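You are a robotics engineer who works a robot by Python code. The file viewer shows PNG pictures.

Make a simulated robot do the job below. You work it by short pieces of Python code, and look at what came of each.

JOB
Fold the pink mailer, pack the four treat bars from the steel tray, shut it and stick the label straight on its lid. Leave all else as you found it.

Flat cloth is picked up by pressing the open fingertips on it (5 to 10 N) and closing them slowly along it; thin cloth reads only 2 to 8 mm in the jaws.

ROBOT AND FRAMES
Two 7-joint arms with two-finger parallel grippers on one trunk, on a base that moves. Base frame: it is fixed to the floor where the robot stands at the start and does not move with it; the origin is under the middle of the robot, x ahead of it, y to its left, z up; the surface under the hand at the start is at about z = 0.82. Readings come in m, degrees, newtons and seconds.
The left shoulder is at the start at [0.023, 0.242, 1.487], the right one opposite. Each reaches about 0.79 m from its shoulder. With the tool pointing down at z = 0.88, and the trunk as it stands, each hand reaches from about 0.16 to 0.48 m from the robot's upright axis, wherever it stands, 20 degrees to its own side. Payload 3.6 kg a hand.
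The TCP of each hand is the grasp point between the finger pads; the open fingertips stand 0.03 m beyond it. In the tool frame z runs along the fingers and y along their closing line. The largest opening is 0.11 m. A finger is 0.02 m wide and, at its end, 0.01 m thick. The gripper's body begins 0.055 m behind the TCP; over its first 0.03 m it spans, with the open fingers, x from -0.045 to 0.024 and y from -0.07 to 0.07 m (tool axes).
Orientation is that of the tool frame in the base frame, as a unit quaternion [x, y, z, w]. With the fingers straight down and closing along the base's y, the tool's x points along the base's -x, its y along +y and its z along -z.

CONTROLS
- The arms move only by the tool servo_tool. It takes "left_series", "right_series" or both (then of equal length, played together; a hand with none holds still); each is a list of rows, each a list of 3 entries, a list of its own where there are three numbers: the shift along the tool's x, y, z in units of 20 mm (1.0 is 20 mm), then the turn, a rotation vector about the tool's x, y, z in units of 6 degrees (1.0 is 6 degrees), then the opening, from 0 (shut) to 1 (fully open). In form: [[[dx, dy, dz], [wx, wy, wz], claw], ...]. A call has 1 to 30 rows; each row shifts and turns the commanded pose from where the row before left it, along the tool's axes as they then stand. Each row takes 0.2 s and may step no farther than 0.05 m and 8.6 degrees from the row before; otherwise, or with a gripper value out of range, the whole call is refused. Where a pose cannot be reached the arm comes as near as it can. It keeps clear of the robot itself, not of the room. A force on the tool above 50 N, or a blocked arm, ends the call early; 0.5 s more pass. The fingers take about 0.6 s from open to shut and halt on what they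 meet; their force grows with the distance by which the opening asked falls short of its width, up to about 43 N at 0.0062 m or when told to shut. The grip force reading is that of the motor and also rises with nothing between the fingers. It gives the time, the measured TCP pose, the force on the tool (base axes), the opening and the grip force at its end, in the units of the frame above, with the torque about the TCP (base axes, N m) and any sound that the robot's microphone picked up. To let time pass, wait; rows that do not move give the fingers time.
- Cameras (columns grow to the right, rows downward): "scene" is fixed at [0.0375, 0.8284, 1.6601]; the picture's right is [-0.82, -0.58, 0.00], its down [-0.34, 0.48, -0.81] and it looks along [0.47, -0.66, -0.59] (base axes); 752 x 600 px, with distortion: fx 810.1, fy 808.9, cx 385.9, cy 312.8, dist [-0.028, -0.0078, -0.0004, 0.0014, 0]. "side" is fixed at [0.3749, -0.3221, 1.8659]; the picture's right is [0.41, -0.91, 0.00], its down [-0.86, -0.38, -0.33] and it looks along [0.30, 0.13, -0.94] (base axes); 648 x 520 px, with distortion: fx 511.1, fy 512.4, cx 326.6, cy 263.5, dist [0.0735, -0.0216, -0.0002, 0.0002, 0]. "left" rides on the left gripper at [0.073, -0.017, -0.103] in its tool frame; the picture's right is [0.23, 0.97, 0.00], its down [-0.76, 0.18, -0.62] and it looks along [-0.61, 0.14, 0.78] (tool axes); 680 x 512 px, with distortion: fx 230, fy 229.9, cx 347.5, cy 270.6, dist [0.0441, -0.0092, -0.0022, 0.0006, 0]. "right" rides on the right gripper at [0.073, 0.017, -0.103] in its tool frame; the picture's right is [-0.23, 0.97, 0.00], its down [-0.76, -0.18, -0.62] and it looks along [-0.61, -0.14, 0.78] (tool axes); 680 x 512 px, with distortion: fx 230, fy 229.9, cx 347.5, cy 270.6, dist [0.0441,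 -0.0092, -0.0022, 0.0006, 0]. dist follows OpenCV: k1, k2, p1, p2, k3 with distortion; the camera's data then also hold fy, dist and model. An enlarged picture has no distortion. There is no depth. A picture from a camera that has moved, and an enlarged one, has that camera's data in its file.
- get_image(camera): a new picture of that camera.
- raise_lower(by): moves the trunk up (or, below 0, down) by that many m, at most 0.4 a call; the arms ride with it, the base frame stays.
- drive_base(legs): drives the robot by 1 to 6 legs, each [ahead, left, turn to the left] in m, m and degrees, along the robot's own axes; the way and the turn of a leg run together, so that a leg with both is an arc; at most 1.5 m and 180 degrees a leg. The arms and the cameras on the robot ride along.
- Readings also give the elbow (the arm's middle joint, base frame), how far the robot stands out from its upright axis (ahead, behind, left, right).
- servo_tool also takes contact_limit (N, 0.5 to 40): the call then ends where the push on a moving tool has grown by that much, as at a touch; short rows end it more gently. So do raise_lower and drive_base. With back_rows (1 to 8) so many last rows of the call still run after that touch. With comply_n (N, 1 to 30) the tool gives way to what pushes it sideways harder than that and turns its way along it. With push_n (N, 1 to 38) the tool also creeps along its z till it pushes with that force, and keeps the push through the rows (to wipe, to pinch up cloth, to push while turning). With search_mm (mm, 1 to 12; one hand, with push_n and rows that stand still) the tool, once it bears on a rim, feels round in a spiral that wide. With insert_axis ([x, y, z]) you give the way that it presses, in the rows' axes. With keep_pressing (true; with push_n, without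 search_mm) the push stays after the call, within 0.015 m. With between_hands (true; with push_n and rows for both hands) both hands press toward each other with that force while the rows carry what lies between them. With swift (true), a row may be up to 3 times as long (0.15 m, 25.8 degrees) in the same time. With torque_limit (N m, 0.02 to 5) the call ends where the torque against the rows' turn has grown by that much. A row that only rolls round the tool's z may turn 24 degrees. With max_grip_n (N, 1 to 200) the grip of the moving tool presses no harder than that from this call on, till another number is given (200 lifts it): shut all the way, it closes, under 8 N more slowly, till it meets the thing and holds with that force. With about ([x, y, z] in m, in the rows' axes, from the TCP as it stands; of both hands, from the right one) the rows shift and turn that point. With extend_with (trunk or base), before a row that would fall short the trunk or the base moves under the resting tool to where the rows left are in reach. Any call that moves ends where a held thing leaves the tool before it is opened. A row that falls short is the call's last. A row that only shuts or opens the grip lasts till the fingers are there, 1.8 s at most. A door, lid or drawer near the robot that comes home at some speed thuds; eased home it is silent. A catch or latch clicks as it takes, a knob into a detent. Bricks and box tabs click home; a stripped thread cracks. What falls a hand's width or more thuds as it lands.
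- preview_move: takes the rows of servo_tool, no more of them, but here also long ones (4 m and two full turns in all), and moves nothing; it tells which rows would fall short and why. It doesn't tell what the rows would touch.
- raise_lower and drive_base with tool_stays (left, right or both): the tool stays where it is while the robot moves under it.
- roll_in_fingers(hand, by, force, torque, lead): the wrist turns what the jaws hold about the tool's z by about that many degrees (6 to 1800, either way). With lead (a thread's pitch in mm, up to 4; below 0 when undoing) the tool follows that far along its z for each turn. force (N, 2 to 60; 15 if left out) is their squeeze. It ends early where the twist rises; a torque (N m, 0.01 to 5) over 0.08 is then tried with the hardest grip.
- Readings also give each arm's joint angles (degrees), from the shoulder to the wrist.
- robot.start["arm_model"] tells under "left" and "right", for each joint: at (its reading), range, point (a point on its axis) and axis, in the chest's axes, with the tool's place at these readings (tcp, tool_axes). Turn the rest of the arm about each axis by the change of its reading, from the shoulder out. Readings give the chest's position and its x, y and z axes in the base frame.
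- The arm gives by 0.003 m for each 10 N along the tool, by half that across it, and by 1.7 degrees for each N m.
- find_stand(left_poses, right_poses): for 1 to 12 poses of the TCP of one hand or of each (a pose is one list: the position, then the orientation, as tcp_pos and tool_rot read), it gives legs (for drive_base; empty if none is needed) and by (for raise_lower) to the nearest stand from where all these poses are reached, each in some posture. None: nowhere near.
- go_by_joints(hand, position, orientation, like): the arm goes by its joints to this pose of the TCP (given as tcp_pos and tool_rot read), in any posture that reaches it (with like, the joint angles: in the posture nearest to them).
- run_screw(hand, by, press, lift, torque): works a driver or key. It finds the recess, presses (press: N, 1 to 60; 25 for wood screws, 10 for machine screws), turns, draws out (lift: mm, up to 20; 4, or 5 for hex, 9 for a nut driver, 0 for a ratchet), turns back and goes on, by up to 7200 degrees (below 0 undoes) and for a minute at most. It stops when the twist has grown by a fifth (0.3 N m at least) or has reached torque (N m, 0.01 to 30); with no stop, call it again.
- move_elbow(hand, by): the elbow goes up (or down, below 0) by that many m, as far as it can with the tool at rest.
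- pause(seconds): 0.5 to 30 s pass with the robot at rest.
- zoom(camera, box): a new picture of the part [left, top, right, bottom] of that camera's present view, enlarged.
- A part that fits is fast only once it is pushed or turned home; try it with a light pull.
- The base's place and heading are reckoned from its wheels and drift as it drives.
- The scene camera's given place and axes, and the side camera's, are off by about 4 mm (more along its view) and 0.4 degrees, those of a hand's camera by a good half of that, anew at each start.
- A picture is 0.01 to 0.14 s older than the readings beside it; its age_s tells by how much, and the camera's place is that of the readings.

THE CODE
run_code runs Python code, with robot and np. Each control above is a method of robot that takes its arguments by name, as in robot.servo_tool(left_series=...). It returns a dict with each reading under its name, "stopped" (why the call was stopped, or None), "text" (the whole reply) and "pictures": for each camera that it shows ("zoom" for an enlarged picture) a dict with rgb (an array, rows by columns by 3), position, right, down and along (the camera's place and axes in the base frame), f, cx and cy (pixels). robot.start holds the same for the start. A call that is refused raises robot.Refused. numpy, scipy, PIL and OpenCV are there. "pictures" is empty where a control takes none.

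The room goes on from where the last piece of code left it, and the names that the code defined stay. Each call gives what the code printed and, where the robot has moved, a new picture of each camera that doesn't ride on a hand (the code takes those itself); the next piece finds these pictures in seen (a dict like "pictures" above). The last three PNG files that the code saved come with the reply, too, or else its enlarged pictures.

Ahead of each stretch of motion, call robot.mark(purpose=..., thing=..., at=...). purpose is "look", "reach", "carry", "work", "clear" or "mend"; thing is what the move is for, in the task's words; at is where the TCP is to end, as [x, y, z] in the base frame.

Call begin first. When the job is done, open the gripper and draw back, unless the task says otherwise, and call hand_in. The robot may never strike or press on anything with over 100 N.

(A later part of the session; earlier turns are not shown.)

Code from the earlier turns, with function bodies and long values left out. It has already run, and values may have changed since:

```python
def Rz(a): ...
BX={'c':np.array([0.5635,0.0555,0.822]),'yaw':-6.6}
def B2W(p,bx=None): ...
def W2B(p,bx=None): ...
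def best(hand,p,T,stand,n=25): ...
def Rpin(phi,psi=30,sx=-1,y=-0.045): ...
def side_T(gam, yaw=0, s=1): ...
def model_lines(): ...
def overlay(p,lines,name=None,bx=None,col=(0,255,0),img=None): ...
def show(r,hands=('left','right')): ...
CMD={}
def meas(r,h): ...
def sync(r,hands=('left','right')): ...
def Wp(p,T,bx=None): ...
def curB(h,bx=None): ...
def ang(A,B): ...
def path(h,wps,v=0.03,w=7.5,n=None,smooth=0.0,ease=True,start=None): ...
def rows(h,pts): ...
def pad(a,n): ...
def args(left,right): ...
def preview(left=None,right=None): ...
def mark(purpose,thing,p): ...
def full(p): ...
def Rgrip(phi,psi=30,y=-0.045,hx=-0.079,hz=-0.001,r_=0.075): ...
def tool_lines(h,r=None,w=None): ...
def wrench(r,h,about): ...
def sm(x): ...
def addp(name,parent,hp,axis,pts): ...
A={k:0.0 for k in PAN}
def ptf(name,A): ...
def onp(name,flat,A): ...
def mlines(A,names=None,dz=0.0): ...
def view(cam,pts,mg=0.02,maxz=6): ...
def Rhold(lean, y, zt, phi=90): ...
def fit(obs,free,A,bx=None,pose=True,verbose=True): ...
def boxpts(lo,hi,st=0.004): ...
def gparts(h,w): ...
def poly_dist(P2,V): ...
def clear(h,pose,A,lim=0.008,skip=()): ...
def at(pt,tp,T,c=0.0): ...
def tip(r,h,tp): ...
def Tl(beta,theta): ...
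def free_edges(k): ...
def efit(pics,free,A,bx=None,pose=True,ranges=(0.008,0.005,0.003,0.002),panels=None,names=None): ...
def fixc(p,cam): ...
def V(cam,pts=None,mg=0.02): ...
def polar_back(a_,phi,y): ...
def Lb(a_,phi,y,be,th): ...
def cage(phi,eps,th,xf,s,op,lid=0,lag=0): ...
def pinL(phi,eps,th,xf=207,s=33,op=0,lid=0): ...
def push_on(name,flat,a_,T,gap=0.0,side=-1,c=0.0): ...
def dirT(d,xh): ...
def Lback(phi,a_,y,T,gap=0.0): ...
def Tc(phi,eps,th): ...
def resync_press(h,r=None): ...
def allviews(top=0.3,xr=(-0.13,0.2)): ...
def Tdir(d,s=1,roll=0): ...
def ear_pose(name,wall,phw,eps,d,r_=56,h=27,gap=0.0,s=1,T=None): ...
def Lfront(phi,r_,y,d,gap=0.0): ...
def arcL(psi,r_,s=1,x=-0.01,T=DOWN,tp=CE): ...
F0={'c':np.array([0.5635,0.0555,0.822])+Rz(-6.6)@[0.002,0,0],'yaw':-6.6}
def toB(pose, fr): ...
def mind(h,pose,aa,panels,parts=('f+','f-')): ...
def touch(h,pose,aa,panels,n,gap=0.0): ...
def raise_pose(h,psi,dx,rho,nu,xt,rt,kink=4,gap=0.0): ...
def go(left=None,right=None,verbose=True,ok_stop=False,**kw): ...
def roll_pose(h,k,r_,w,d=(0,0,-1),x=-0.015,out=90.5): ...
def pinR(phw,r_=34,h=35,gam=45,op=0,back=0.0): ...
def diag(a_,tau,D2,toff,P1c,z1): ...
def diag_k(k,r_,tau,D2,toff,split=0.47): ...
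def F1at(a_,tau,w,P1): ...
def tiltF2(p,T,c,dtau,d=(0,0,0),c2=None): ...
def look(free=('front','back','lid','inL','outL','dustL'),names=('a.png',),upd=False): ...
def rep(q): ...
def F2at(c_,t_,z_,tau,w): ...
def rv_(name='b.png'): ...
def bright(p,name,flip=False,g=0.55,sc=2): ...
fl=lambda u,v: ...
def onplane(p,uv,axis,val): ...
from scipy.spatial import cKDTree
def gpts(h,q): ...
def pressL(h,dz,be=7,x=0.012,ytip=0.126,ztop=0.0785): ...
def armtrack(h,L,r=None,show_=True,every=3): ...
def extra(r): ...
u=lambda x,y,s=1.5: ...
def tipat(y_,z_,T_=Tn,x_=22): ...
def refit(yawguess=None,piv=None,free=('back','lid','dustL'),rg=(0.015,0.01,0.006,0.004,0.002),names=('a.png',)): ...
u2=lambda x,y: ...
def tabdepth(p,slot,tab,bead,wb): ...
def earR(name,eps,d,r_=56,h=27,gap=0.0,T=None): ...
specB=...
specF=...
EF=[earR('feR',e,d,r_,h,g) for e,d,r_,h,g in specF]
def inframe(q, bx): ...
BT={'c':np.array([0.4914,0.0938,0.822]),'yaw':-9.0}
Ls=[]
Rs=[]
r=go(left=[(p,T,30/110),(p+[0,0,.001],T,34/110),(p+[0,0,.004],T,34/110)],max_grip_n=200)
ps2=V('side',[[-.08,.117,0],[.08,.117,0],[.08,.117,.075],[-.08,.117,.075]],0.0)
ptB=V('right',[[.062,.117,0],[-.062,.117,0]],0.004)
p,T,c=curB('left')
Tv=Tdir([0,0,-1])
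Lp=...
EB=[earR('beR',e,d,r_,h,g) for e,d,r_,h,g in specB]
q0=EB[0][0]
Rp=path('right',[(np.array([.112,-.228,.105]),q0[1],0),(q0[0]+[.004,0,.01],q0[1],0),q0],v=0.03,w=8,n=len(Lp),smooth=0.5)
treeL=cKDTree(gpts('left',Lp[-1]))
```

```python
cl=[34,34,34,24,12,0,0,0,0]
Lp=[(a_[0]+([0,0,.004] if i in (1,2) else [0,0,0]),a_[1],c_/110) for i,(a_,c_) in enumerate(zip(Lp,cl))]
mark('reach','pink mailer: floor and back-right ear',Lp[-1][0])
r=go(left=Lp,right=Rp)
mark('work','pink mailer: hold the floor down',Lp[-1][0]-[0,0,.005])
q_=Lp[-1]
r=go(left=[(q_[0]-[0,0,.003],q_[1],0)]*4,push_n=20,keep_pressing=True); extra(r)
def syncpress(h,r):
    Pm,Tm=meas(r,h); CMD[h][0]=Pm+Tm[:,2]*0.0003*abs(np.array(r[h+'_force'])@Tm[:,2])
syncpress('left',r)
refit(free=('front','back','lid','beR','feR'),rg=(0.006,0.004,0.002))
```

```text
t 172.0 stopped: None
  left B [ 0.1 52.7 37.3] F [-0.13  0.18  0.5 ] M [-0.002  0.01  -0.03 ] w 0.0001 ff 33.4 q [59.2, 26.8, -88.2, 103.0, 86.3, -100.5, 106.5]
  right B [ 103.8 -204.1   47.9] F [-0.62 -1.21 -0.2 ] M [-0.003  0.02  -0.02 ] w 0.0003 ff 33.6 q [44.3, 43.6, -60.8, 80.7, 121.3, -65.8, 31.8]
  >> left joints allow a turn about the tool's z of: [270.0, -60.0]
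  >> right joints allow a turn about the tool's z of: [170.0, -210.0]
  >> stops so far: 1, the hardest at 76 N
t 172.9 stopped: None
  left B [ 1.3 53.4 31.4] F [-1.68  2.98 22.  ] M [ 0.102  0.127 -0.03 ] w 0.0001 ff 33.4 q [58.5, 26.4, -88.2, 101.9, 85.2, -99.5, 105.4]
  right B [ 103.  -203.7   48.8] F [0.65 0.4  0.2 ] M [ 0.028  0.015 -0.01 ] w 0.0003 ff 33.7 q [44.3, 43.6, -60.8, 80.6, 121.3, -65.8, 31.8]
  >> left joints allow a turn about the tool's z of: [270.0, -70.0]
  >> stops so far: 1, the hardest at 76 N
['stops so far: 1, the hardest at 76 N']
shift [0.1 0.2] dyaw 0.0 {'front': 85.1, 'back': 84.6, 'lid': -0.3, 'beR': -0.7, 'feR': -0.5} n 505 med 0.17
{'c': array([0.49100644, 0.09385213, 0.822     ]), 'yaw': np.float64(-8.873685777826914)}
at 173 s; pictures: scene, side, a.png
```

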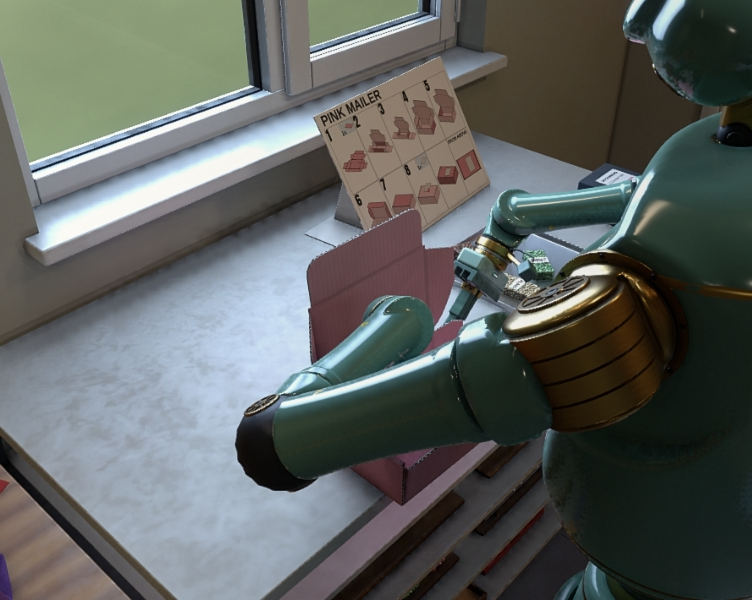

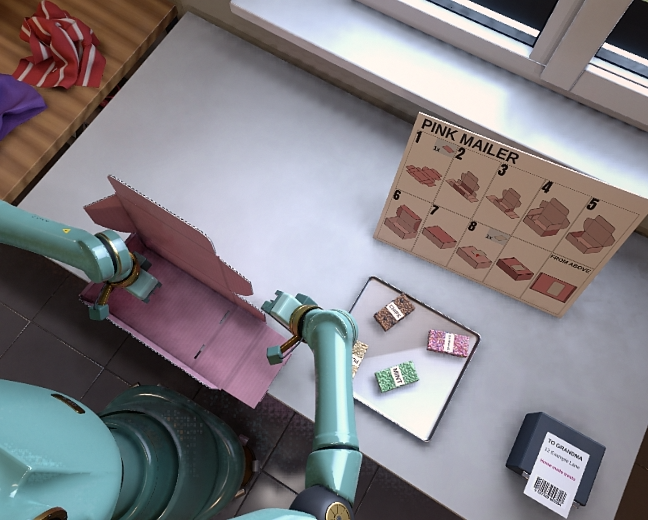

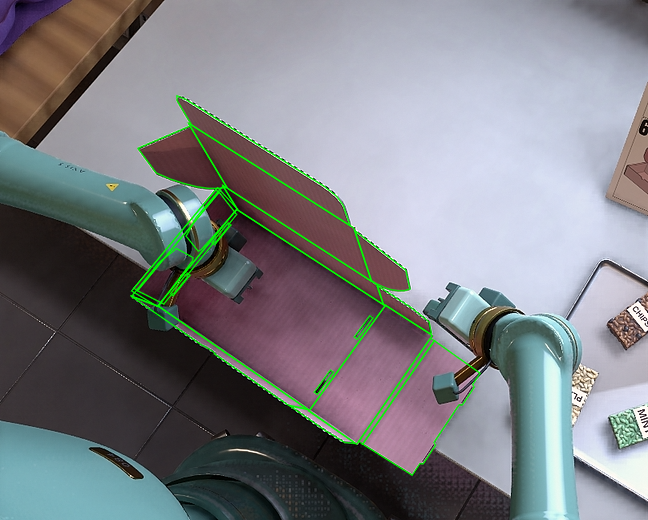

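```python
A.update(beR=0,feR=0)
specB[-2]=(130,(.28,.30,-.92),56,27,0); specB[-1]=(154,(.25,.2,-.95),56,27,0)
EB=[earR('beR',e,d,r_,h,g) for e,d,r_,h,g in specB]
Rp=path('right',[q_ for q_,_ in EB[1:]],v=0.018,w=7,smooth=0.4)
print(len(Rp),clear('right',EB[-1][0],EB[-1][1],0.012),round(treeL.query(gpts('right',Rp[-1]))[0].min()*1000))
preview(right=Rp)
mark('work','pink mailer: back-right ear',Rp[-1][0])
r=go(right=Rp); r=robot.pause(seconds=2.5); show(r)
A['beR']=150
ps=V('side',[[-.1,-.02,0],[-.1,-.22,0],[.1,-.22,.08],[.1,-.02,.08]],0.01); overlay(ps,mlines(A),'a.png')
pr=V('right'); overlay(pr,mlines(A),'b.png');
```

```text
12 {'f+/beR': np.float64(0.2), 'f-/beR': np.float64(4.3)} 24
every row is in reach
t 175.8 stopped: None
  left B [ 1.2 53.3 31.4] F [-0.83  2.1  19.3 ] M [ 0.086  0.165 -0.01 ] w 0.0001 ff 33.8 q [58.5, 26.4, -88.2, 101.8, 85.2, -99.5, 105.3]
  right B [ 36.5 -81.8  60. ] F [-0.08 -0.11 -1.1 ] M [-0.005  0.03   0.01 ] w 0.0003 ff 33.2 q [46.8, 26.8, -73.2, 108.0, 65.8, -95.8, 105.6]
  >> right joints allow a turn about the tool's z of: [100.0, -310.0]
  >> stops so far: 1, the hardest at 76 N
t 178.3 stopped: None
  left B [ 1.2 53.3 31.4] F [-0.11  2.01 18.4 ] M [ 0.061  0.131 -0.03 ] w 0.0001 ff 32.9 q [58.5, 26.4, -88.2, 101.8, 85.2, -99.5, 105.3]
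  right B [ 36.6 -81.9  60.1] F [-1.14 -0.48 -0.8 ] M [-0.007 -0.021  0.02 ] w 0.0003 ff 33.1 q [46.8, 26.9, -73.1, 108.1, 65.7, -95.7, 105.5]
at 178 s; pictures: scene, side, a.png, b.png
```

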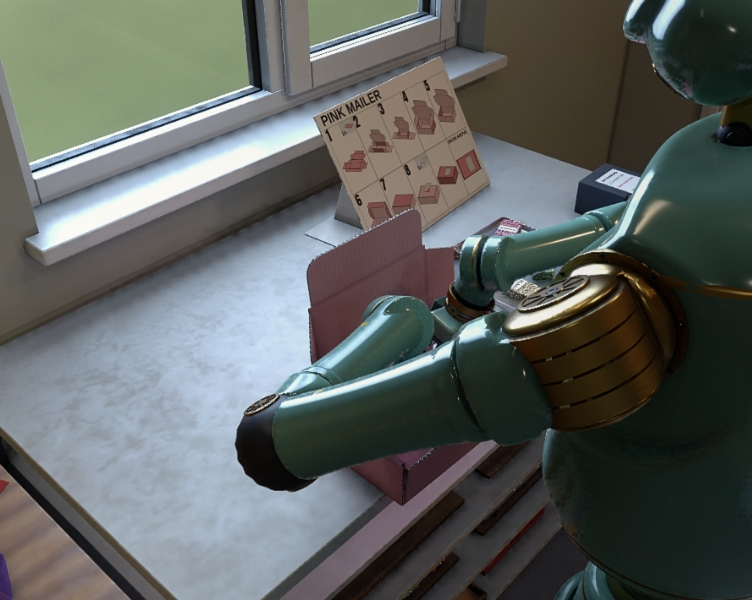

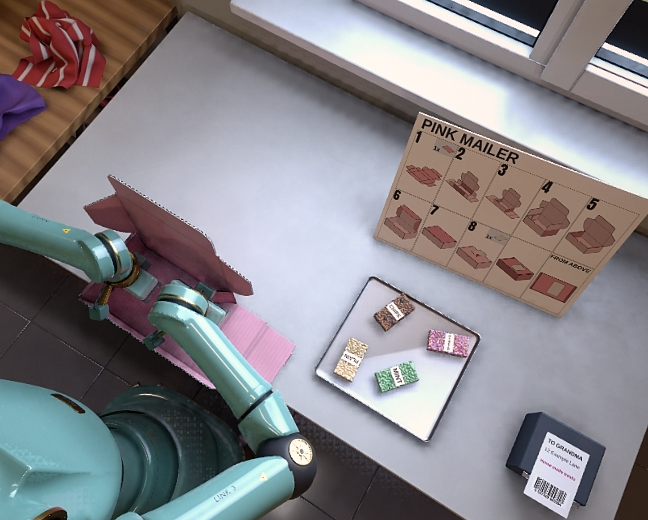

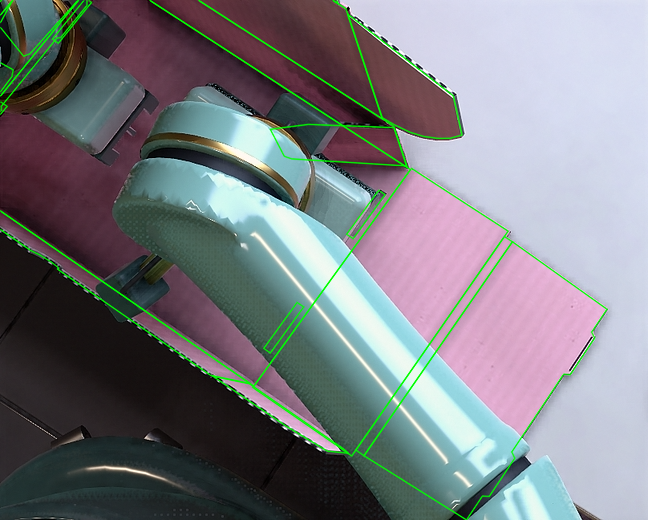

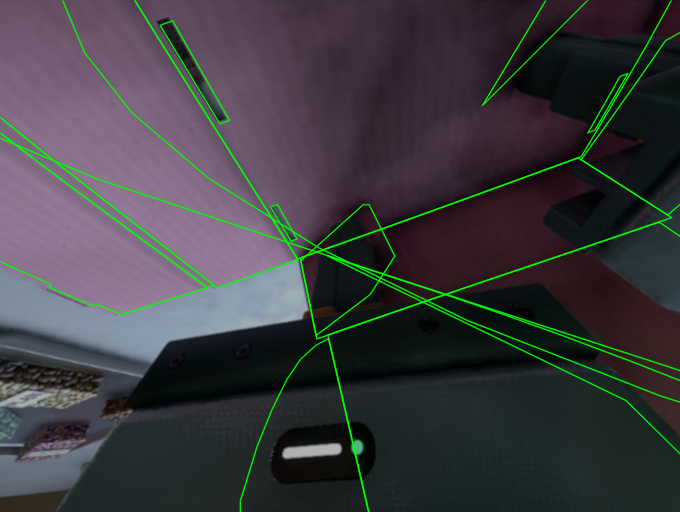

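```python
A.update(beR=84,feR=0)
specF[-1]=(154,(0,.16,-1),56,27,0); specF[-2]=(125,(0,.15,-1),56,27,0)
EF=[earR('feR',e,d,r_,h,g) for e,d,r_,h,g in specF]
Tf=EF[0][0][1]
wp=[(np.array([.016,-.112,.062]),Tdir([.22,.25,-.94]),0),(np.array([-.025,-.15,.068]),Tdir([.15,.2,-.97]),0),(np.array([-.06,-.215,.07]),Tf,0),(np.array([-.085,-.228,.068]),Tf,0),(np.array([-.109,-.212,.062]),Tf,0),(EF[0][0][0]-[.002,.003,0],Tf,0)]
R1=path('right',wp,v=0.028,w=8,smooth=0.4)
R2=path('right',[q_ for q_,_ in EF[1:]],v=0.018,w=7,smooth=0.4,start=R1[-1])
for q_ in R1: print((q_[0]*1000).round(0),clear('right',q_,A,0.01))
print(len(R1),len(R2),round(treeL.query(gpts('right',R2[-1]))[0].min()*1000))
preview(right=R1+R2);
```

```text
[ 29. -94.  60.] {}
[  12. -115.   63.] {'f+/beR': np.float64(9.1), 'f-/beR': np.float64(0.0)}
[  -8. -134.   66.] {'f+/beR': np.float64(1.2), 'f-/beR': np.float64(1.2)}
[ -27. -155.   68.] {}
[ -41. -179.   69.] {}
[ -54. -204.   70.] {}
[ -73. -222.   69.] {}
[ -97. -220.   65.] {'f+/feR': np.float64(9.6)}
[-107. -199.   58.] {}
[-105. -186.   55.] {'f+/feR': np.float64(8.6), 'f-/feR': np.float64(8.8)}
10 11 22
every row is in reach
at 178 s; pictures: scene, side
```

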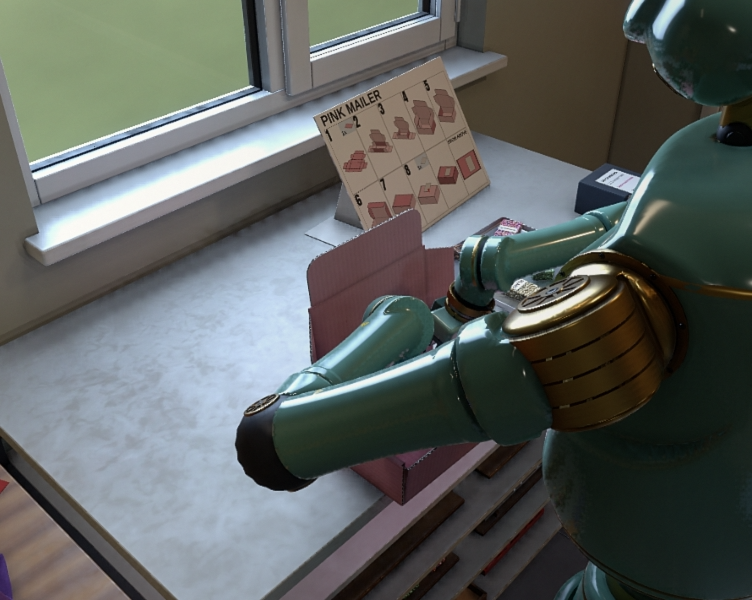

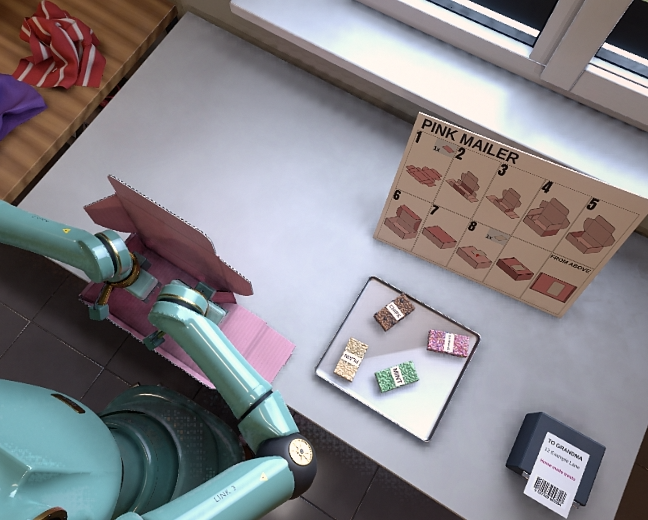

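```python
mark('work','pink mailer: front-right ear',R2[-1][0])
r=go(right=R1+R2); r=robot.pause(seconds=2.5); show(r)
A['feR']=152
ps=V('side',[[-.1,-.02,0],[-.1,-.22,0],[.1,-.22,.08],[.1,-.02,.08]],0.01)
b,a=efit([ps],['beR'],A,pose=False,names=['a.png']); A.update(a)
pl=V('left'); overlay(pl,mlines(A),'b.png');
```

```text
t 183.0 stopped: None
  left B [ 1.2 53.2 31.4] F [-1.64  2.07 20.7 ] M [ 0.112  0.19  -0.05 ] w 0.0001 ff 33.3 q [58.5, 26.4, -88.2, 101.8, 85.2, -99.4, 105.2]
  right B [-44.4 -81.1  59.9] F [ 1.45 -0.89 -0.1 ] M [ 0.036  0.026 -0.04 ] w 0.0003 ff 33.0 q [47.5, 27.0, -77.2, 114.1, 82.5, -106.0, 115.6]
  >> right joints allow a turn about the tool's z of: [60.0, -290.0]
  >> stops so far: 1, the hardest at 76 N
t 185.6 stopped: None
  left B [ 1.2 53.2 31.4] F [-1.24  2.74 21.4 ] M [ 0.1    0.137 -0.03 ] w 0.0001 ff 33.0 q [58.5, 26.4, -88.2, 101.8, 85.2, -99.4, 105.2]
  right B [-44.8 -81.1  59.9] F [1.1  0.07 0.2 ] M [-0.011  0.008 -0.03 ] w 0.0003 ff 32.9 q [47.4, 27.1, -77.1, 114.2, 82.5, -106.0, 115.6]
shift [0. 0.] dyaw 0.0 {'beR': 84.3} n 131 med 0.39
at 186 s; pictures: scene, side, a.png, b.png
```

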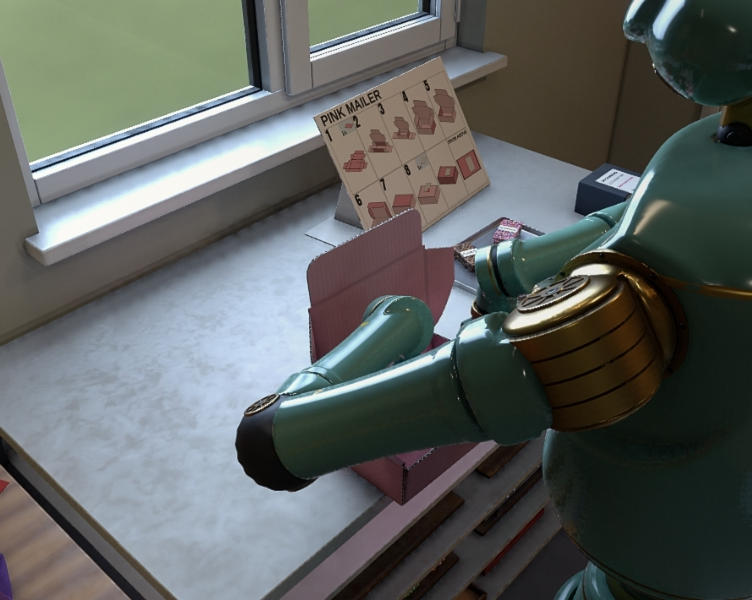

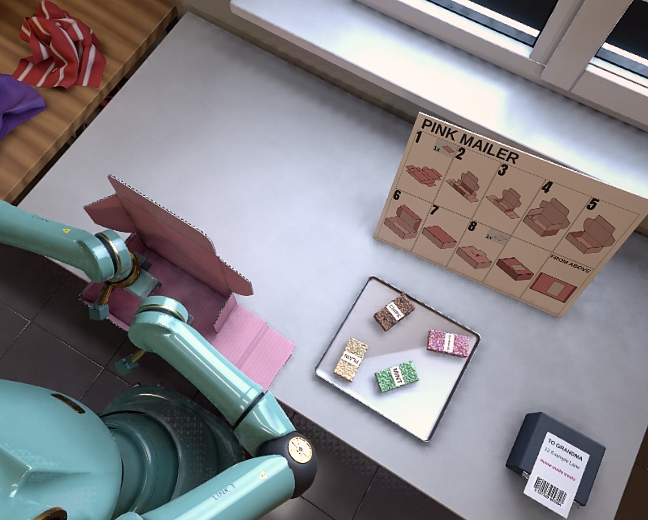

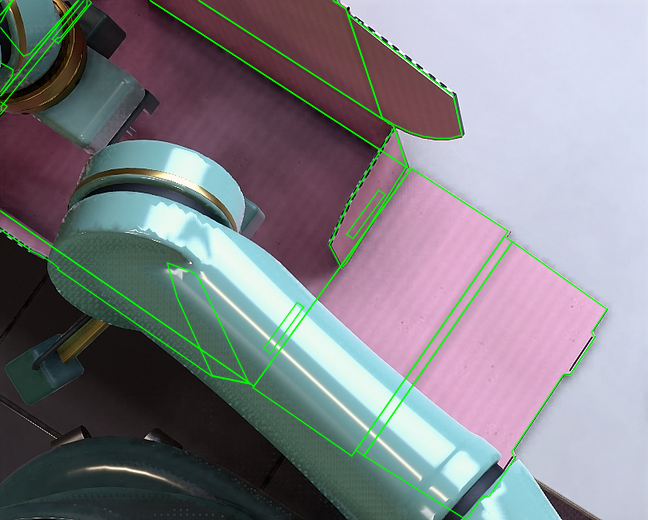

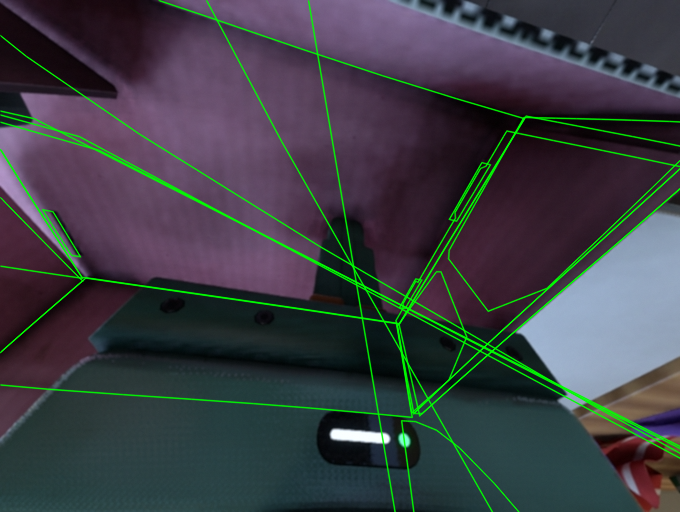

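```python
A.update(feR=84,outR=0,topR=0,inR=0)
edge=lambda y_:(lambda P:(P[0][0]+(P[1][0]-P[0][0])*(y_-P[0][1])/(P[1][1]-P[0][1])))([W2B(B2W([-0.121,v,0],F0)) for v in (-.3,.3)])
print('table edge at',[round(edge(y_)*1000) for y_ in (-.25,-.12,0,.12)])
spec=[(0,.8,.17,.57,-54,108,0,.006),(0,.8,.17,.57,-54,108,0,0),(12,.8,.36,.47,-53,107,4,0),(30,.75,.6,.28,-48,107,4,0),(50,.55,.83,.06,-38,113,4,0),(70,.3,.95,-.08,-23,124,5,0),(82,.15,.96,-.17,-15,130,6,0),(90,.08,.97,-.22,-12,132,7,0)]
RS=[raise_pose('right',*s_) for s_ in spec]
for (q_,aa),s_ in zip(RS,spec):
    tp=q_[0]+q_[1][:,2]*.03; G=gpts('right',q_); low=G[G[:,2]<0]
    print(s_[0],(q_[0]*1000).round(0),'tip',(tp*1000).round(0),q_[1][:,2].round(2),{k:v for k,v in clear('right',q_,aa,0.012).items() if 'table' not in k},'max x under table',round(low[:,0].max()*1000) if len(low) else None)
rollspec=[(24,57,0),(40,57,16),(55,57,38),(70,57,54),(85,56,59),(100,49,60),(112,49,58),(125,50,51),(140,52,43),(155,54,31),(168,54,20),(180,54,9)]
RL=[roll_pose('right',k,r_,w_,x=-0.008) for k,r_,w_ in rollspec]
for (q_,aa),s_ in zip(RL,rollspec):
    aa.update(feR=90,beR=90); print(s_,(q_[0]*1000).round(0),'outer pad y',round(q_[0][1]*1000-s_[2]/2,1),clear('right',q_,aa,0.008),round(treeL.query(gpts('right',q_))[0].min()*1000))
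```

```text
table edge at [-33, -38, -43, -47]
0 [ -78. -236.  -21.] tip [ -54. -231.  -38.] [ 0.8   0.17 -0.57] {'f+/inR': np.float64(4.1), 'f-/inR': np.float64(7.6)} max x under table -48
0 [ -78. -236.  -15.] tip [ -54. -231.  -32.] [ 0.8   0.17 -0.57] {'f+/inR': np.float64(0.2), 'f-/inR': np.float64(2.7)} max x under table -48
12 [ -77. -241.    9.] tip [ -53. -234.   -7.] [ 0.8   0.26 -0.54] {'f+/inR': np.float64(0.6), 'f-/inR': np.float64(10.4)} max x under table -47
30 [ -70. -238.   50.] tip [ -48. -227.   34.] [ 0.75  0.38 -0.54] {'f+/inR': np.float64(0.1)} max x under table None
50 [ -55. -219.   99.] tip [ -38. -204.   79.] [ 0.55  0.49 -0.68] {'f+/inR': np.float64(0.6)} max x under table None
70 [ -32. -181.  140.] tip [ -23. -169.  114.] [ 0.3   0.4  -0.87] {'f+/inR': np.float64(0.3), 'f-/inR': np.float64(10.0)} max x under table None
82 [ -20. -151.  156.] tip [ -15. -142.  127.] [ 0.15  0.31 -0.94] {'f+/inR': np.float64(0.4), 'f-/inR': np.float64(9.7)} max x under table None
90 [ -14. -128.  160.] tip [ -12. -121.  130.] [ 0.08  0.22 -0.97] {'f+/inR': np.float64(0.4), 'f-/inR': np.float64(9.3)} max x under table None
(24, 57, 0) [  -8. -109.  162.] outer pad y -108.8 {'f+/inR': np.float64(0.0)} 58
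(40, 57, 16) [  -8. -102.  153.] outer pad y -110.4 {'f+/inR': np.float64(0.0)} 51
(55, 57, 38) [  -8. -102.  142.] outer pad y -121.4 {'f+/inR': np.float64(0.1)} 51
(70, 57, 54) [  -8. -103.  129.] outer pad y -129.6 {'f+/inR': np.float64(0.0)} 52
(85, 56, 59) [  -8. -102.  114.] outer pad y -131.6 {'f+/inR': np.float64(0.0)} 43
(100, 49, 60) [ -8. -99. 100.] outer pad y -129.3 {'f+/inR': np.float64(0.0), 'f-/outR': np.float64(5.4), 'f-/topR': np.float64(6.0)} 33
(112, 49, 58) [  -8. -101.   89.] outer pad y -129.5 {'f+/inR': np.float64(0.0), 'f-/feR': np.float64(7.5), 'f-/outR': np.float64(5.5), 'f-/topR': np.float64(6.3)} 32
(125, 50, 51) [  -8. -101.   78.] outer pad y -126.4 {'f+/inR': np.float64(0.0), 'f-/feR': np.float64(4.4), 'f-/outR': np.float64(2.4), 'f-/topR': np.float64(3.6)} 32
(140, 52, 43) [  -8. -104.   66.] outer pad y -125.5 {'f+/inR': np.float64(0.0), 'f-/feR': np.float64(3.2), 'f-/beR': np.float64(6.5), 'f-/outR': np.float64(1.1), 'f-/topR': np.float64(2.5), 'f-/inR': np.float64(7.4)} 35
(155, 54, 31) [  -8. -108.   56.] outer pad y -123.7 {'f+/inR': np.float64(0.0), 'f-/feR': np.float64(1.7), 'f-/beR': np.float64(5.0), 'f-/outR': np.float64(0.0), 'f-/topR': np.float64(1.4), 'f-/inR': np.float64(6.0)} 39
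(168, 54, 20) [  -8. -114.   51.] outer pad y -124.2 {'f+/inR': np.float64(0.0), 'f-/feR': np.float64(2.2), 'f-/beR': np.float64(4.7), 'f-/outR': np.float64(0.0), 'f-/topR': np.float64(1.9), 'f-/inR': np.float64(6.5)} 45
(180, 54, 9) [  -8. -120.   49.] outer pad y -124.3 {'f+/feR': np.float64(3.7), 'f+/beR': np.float64(5.4), 'f+/outR': np.float64(5.6), 'f+/topR': np.float64(1.0), 'f+/inR': np.float64(0.0), 'f-/feR': np.float64(2.3), 'f-/beR': np.float64(4.6), 'f-/outR': np.float64(0.0), 'f-/topR': np.float64(2.0), 'f-/inR': np.float64(6.0)} 51
at 186 s; pictures: none, as the robot has not moved
```

```python
q0=RS[0][0]
wp=[(np.array([-.028,-.112,.062]),Tdir([.08,.16,-1]),0),(np.array([-.04,-.16,.066]),Tdir([.3,.17,-.94]),0),(np.array([-.10,-.222,.045]),Tdir([.65,.17,-.74]),0),(q0[0]+[-.042,0,.012],q0[1],0),(q0[0]+[-.025,0,-.001],q0[1],0),q0]
R1=path('right',wp,v=0.028,w=8,smooth=0.4)
R2=path('right',[q_ for q_,_ in RS[1:]],v=0.02,w=7,smooth=0.4,start=R1[-1])
for q_ in R1: print((q_[0]*1000).round(0),((q_[0]+q_[1][:,2]*.03)*1000).round(0),{k:v for k,v in clear('right',q_,A,0.01).items() if 'table' not in k})
print(len(R1),len(R2)); preview(right=R1+R2); o=armtrack('right',R1+R2)
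```

```text
[-37. -94.  61.] [-36. -89.  31.] {}
[ -30. -119.   63.] [ -27. -115.   33.] {'f+/feR': np.float64(2.9), 'f-/feR': np.float64(0.0)}
[ -37. -146.   65.] [ -29. -141.   36.] {'f+/feR': np.float64(1.9)}
[ -49. -170.   63.] [ -38. -164.   35.] {}
[ -68. -189.   56.] [ -54. -184.   30.] {}
[ -87. -208.   50.] [ -69. -203.   26.] {}
[-103. -224.   37.] [ -83. -219.   16.] {}
[-112. -231.   12.] [ -90. -225.   -7.] {'f+/inR': np.float64(7.8), 'f-/inR': np.float64(8.2)}
[-115. -236.  -12.] [ -91. -231.  -29.] {}
[ -92. -236.  -22.] [ -68. -231.  -39.] {}
[ -78. -236.  -21.] [ -54. -231.  -38.] {'f+/inR': np.float64(4.1), 'f-/inR': np.float64(7.6)}
11 14
every row is in reach
0 [  47.   29.  -76.  115.   80. -105.  114.] 0.0 elbow [-111. -405.  239.] j5 [ -75. -316.  229.] j6 [ -43. -124.  248.] j7 [ -41. -115.  194.]
3 [ 36.  46. -77. 132.  49. -95. 114.] 0.1 elbow [-177. -485.  248.] j5 [-145. -396.  229.] j6 [-117. -202.  237.] j7 [ -98. -193.  187.]
6 [ 17.  58. -84. 135.  -5. -81. 128.] 0.0 elbow [-261. -531.  260.] j5 [-246. -447.  214.] j6 [-231. -256.  174.] j7 [-194. -247.  134.]
9 [ 12.  53. -86. 116. -30. -73. 144.] 0.0 elbow [-274. -514.  237.] j5 [-261. -444.  171.] j6 [-244. -268.   87.] j7 [-200. -259.   55.]
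12 [ 14.  58. -85. 121. -32. -67. 149.] 0.0 elbow [-269. -532.  259.] j5 [-252. -463.  194.] j6 [-229. -287.  110.] j7 [-185. -274.   80.]
15 [ 22.  68. -84. 132. -24. -52. 147.] 0.0 elbow [-257. -560.  308.] j5 [-232. -489.  248.] j6 [-201. -311.  172.] j7 [-162. -289.  140.]
18 [ 44.  70. -88. 140.  21. -51. 120.] 0.0 elbow [-216. -563.  341.] j5 [-180. -485.  297.] j6 [-142. -299.  249.] j7 [-115. -273.  208.]
21 [ 65.  57. -89. 137.  69. -74. 111.] 0.0 elbow [-133. -522.  351.] j5 [ -97. -435.  330.] j6 [ -75. -241.  316.] j7 [ -61. -221.  266.]
24 [ 77.  41. -92. 127.  93. -89. 116.] 0.0 elbow [ -63. -456.  366.] j5 [ -34. -365.  353.] j6 [ -30. -169.  344.] j7 [ -25. -157.  291.]
at 186 s; pictures: scene, side
```

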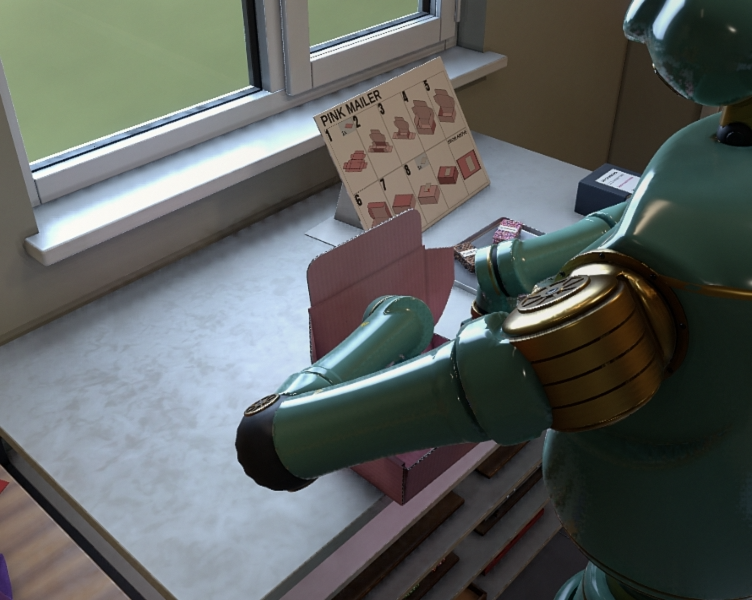

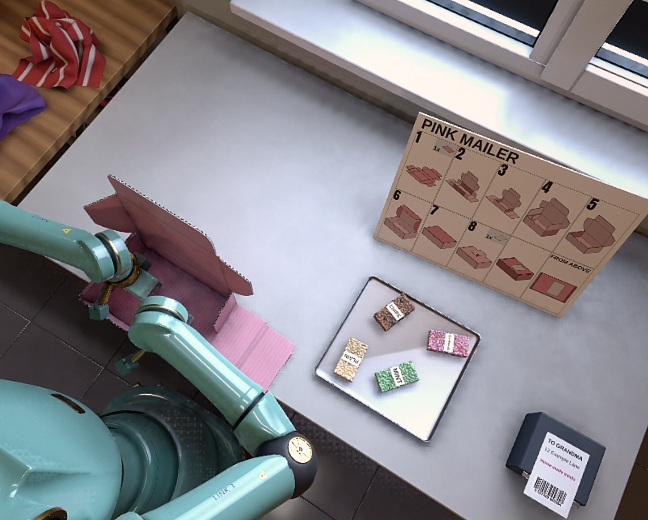

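```python
R1=[(q_[0]+([-.003,0,0] if i in (6,7) else [0,0,0]),q_[1],0) for i,q_ in enumerate(R1)]
mark('reach','pink mailer: right side panel',R1[-1][0])
r=go(right=R1)
ps=V('side',[[-.12,-.02,0],[-.12,-.29,0],[.1,-.29,.08],[.1,-.02,.08]],0.01)
b,a=efit([ps],['beR','feR','front'],A,pose=True,names=['a.png']); A.update(a)
pr=V('right'); overlay(pr,mlines(A),'b.png');
```

```text
t 188.1 stopped: None
  left B [ 1.2 53.2 31.4] F [-1.28  1.72 21.2 ] M [ 0.049  0.139 -0.02 ] w 0.0001 ff 32.8 q [58.5, 26.4, -88.2, 101.8, 85.2, -99.5, 105.3]
  right B [ -78.5 -236.6  -20.4] F [-0.04 -0.41  0.2 ] M [0.   0.   0.01] w 0.0003 ff 33.5 q [14.0, 52.9, -85.6, 116.2, -28.4, -71.7, 142.3]
  >> right joints allow a turn about the tool's z of: [180.0, -360.0]
  >> stops so far: 1, the hardest at 76 N
shift [ 0.7 -0.2] dyaw -0.05 {'beR': 84.8, 'feR': 85.1, 'front': 84.6} n 233 med 0.09
at 188 s; pictures: scene, side, a.png, b.png
```

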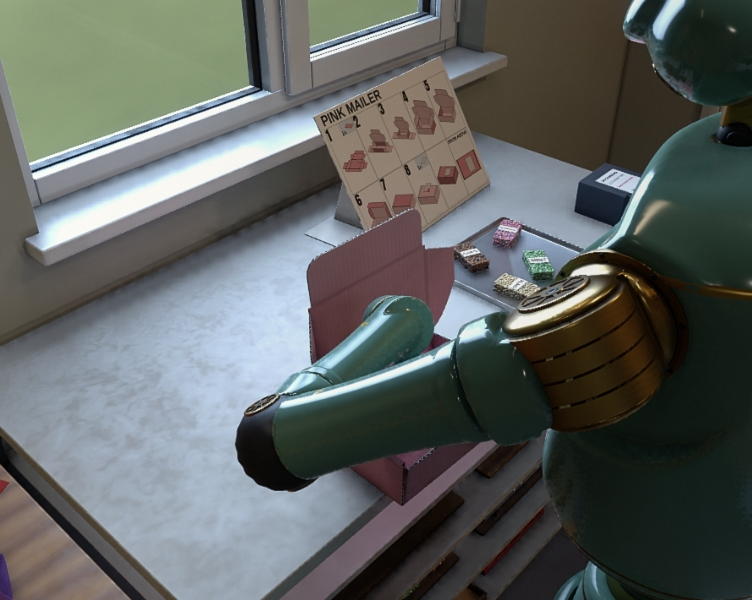

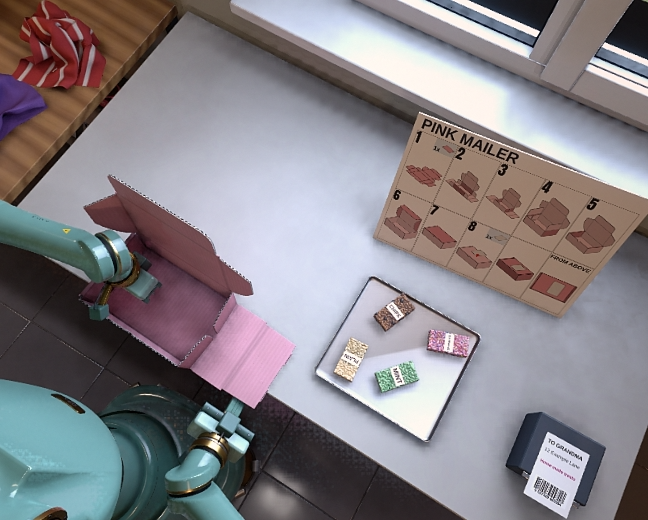

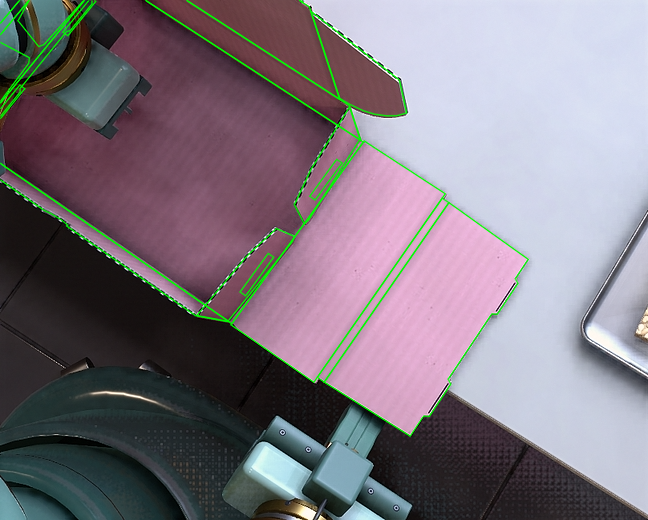

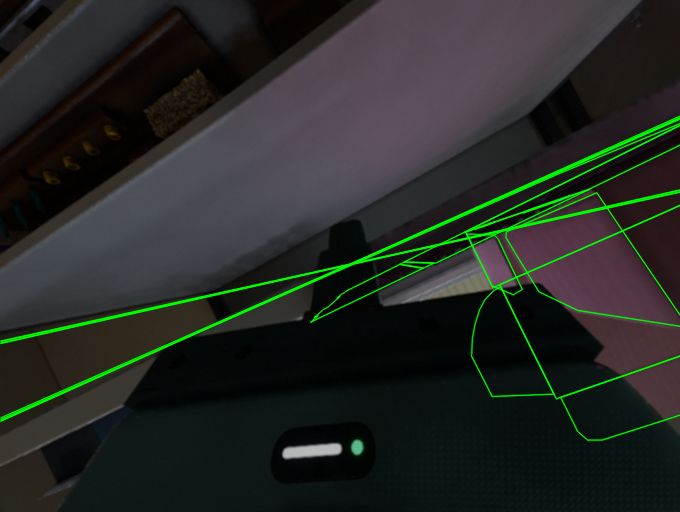

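```python
mark('work','pink mailer: raise the right side',R2[-1][0])
r=go(right=R2)
A.update(outR=88,topR=5,inR=5,feR=90,beR=90)
pl=V('left'); overlay(pl,mlines(A),'b.png')
ps=V('side',[[-.12,-.02,0],[-.12,-.2,0],[.1,-.2,.16],[.1,-.02,.16]],0.01); pc=V('scene',[[-.1,-.12,0],[.1,-.12,0],[.1,-.12,.18],[-.1,-.12,.18]],0.02)
b,a=efit([ps,pc,pl],['outR','topR=inR'],A,pose=False,names=['a.png','c.png'],panels=['outR','inR','topR'])
```

```text
t 191.9 stopped: None
  left B [ 1.5 52.9 31.4] F [-1.23  2.03 20.5 ] M [ 0.046  0.159 -0.02 ] w 0.0001 ff 33.5 q [58.4, 26.3, -88.2, 101.6, 85.1, -99.4, 105.2]
  right B [ -13.8 -126.2  160.5] F [-0.36 -0.97  0.7 ] M [-0.034  0.025  0.   ] w 0.0003 ff 33.0 q [78.2, 40.3, -93.1, 126.7, 92.9, -88.2, 116.5]
  >> right joints allow a turn about the tool's z of: [50.0, -290.0]
  >> stops so far: 1, the hardest at 76 N
shift [0. 0.] dyaw 0.0 {'outR': 83.3, 'topR=inR': 13.2} n 62 med 0.39
at 192 s; pictures: scene, side, b.png, a.png, c.png
```

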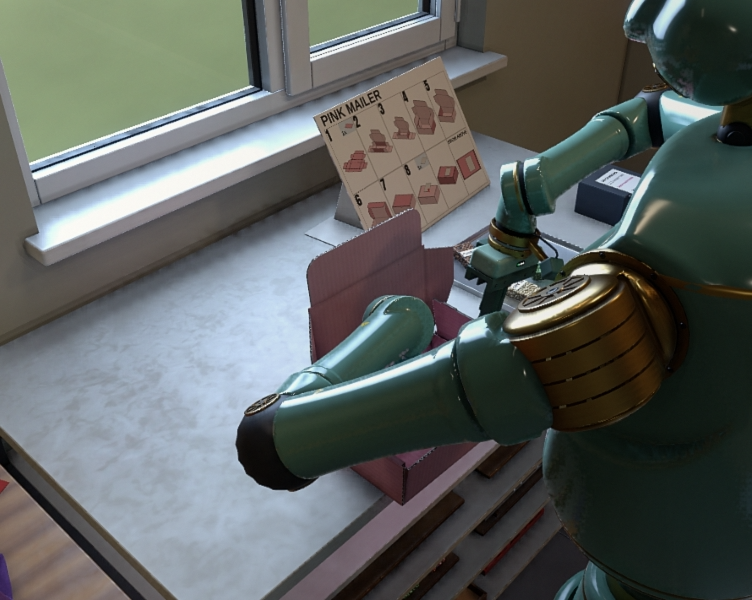

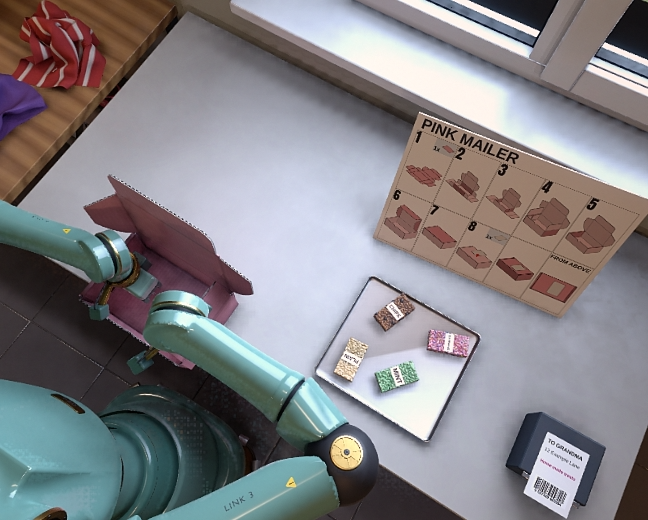

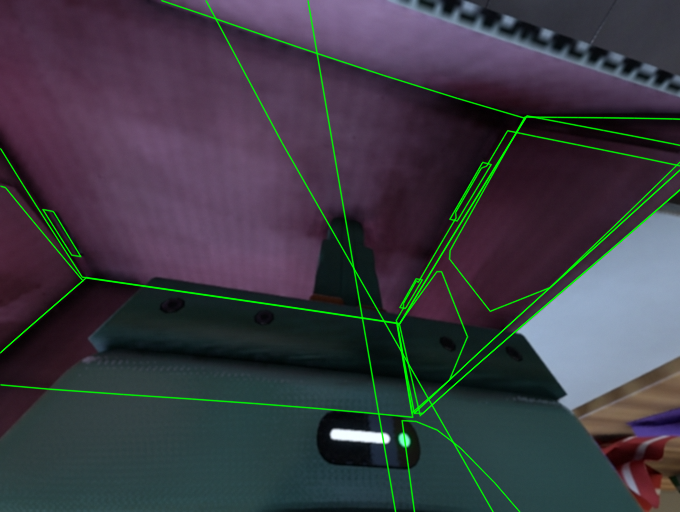

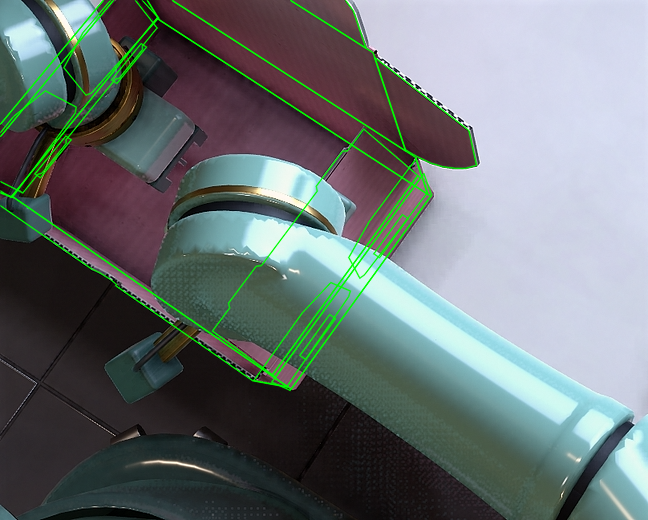

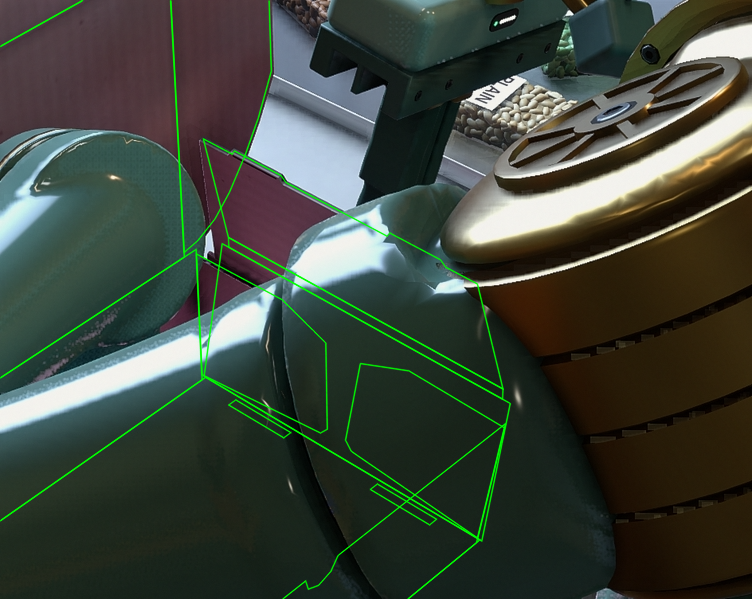

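```python
A.update(outR=90,topR=7,inR=7)
rollspec=[(26,56,0),(40,56,16),(55,56,38),(70,56,54),(85,55,59),(100,48,59),(112,48,57),(125,50,51),(140,52,44),(155,54,32.5),(168,54,21),(180,54,10)]
RL=[roll_pose('right',k,r_,w_,x=-0.008) for k,r_,w_ in rollspec]
def lagclaw(L,c0):
    cs=[c0]+[q_[2] for q_ in L]; 
    return [(q_[0],q_[1],cs[i]) for i,q_ in enumerate(L)]+[L[-1]]
R3=lagclaw(path('right',[q_ for q_,_ in RL[:8]],v=0.012,w=5,smooth=0.4),0)
for q_ in R3: print((q_[0]*1000).round(0),round(q_[2]*110))
mark('work','pink mailer: roll the right inner wall',R3[-1][0])
r=go(right=R3,ok_stop=True); extra(r)
A.update(topR=62,inR=62)
pr=V('right'); overlay(pr,mlines(A),'b.png')
pc=V('scene',[[-.1,-.12,0],[.1,-.12,0],[.1,-.12,.12],[-.1,-.05,.12]],0.02); overlay(pc,mlines(A),'c.png')
ps=V('side',[[-.12,-.02,0],[-.12,-.16,0],[.1,-.16,.1],[.1,-.02,.1]],0.01); overlay(ps,mlines(A),'a.png');
```

```text
[ -13. -124.  160.] 0
[ -11. -117.  160.] 0
[  -9. -110.  160.] 0
[  -8. -104.  153.] 0
[  -8. -103.  142.] 15
[  -8. -104.  130.] 38
[  -8. -103.  119.] 52
[  -8. -101.  107.] 57
[  -8. -100.   96.] 59
[  -8. -101.   84.] 58
[  -8. -101.   78.] 54
[  -8. -101.   78.] 51
t 195.4 stopped: None
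  left B [ 1.5 52.9 31.4] F [-1.14  2.76 20.9 ] M [ 0.035  0.167 -0.02 ] w 0.0001 ff 33.3 q [58.4, 26.3, -88.1, 101.6, 85.1, -99.4, 105.1]
  right B [ -8.2 -99.5  78.3] F [-2.21 -0.75  3.2 ] M [ 0.069  0.011 -0.05 ] w 0.0516 ff 2.4 q [75.1, 24.9, -101.5, 108.7, 94.0, -92.8, 118.1]
  >> right joints allow a turn about the tool's z of: [50.0, -290.0]
  >> stops so far: 1, the hardest at 76 N
['stops so far: 1, the hardest at 76 N']
at 195 s; pictures: scene, side, b.png, c.png, a.png
```

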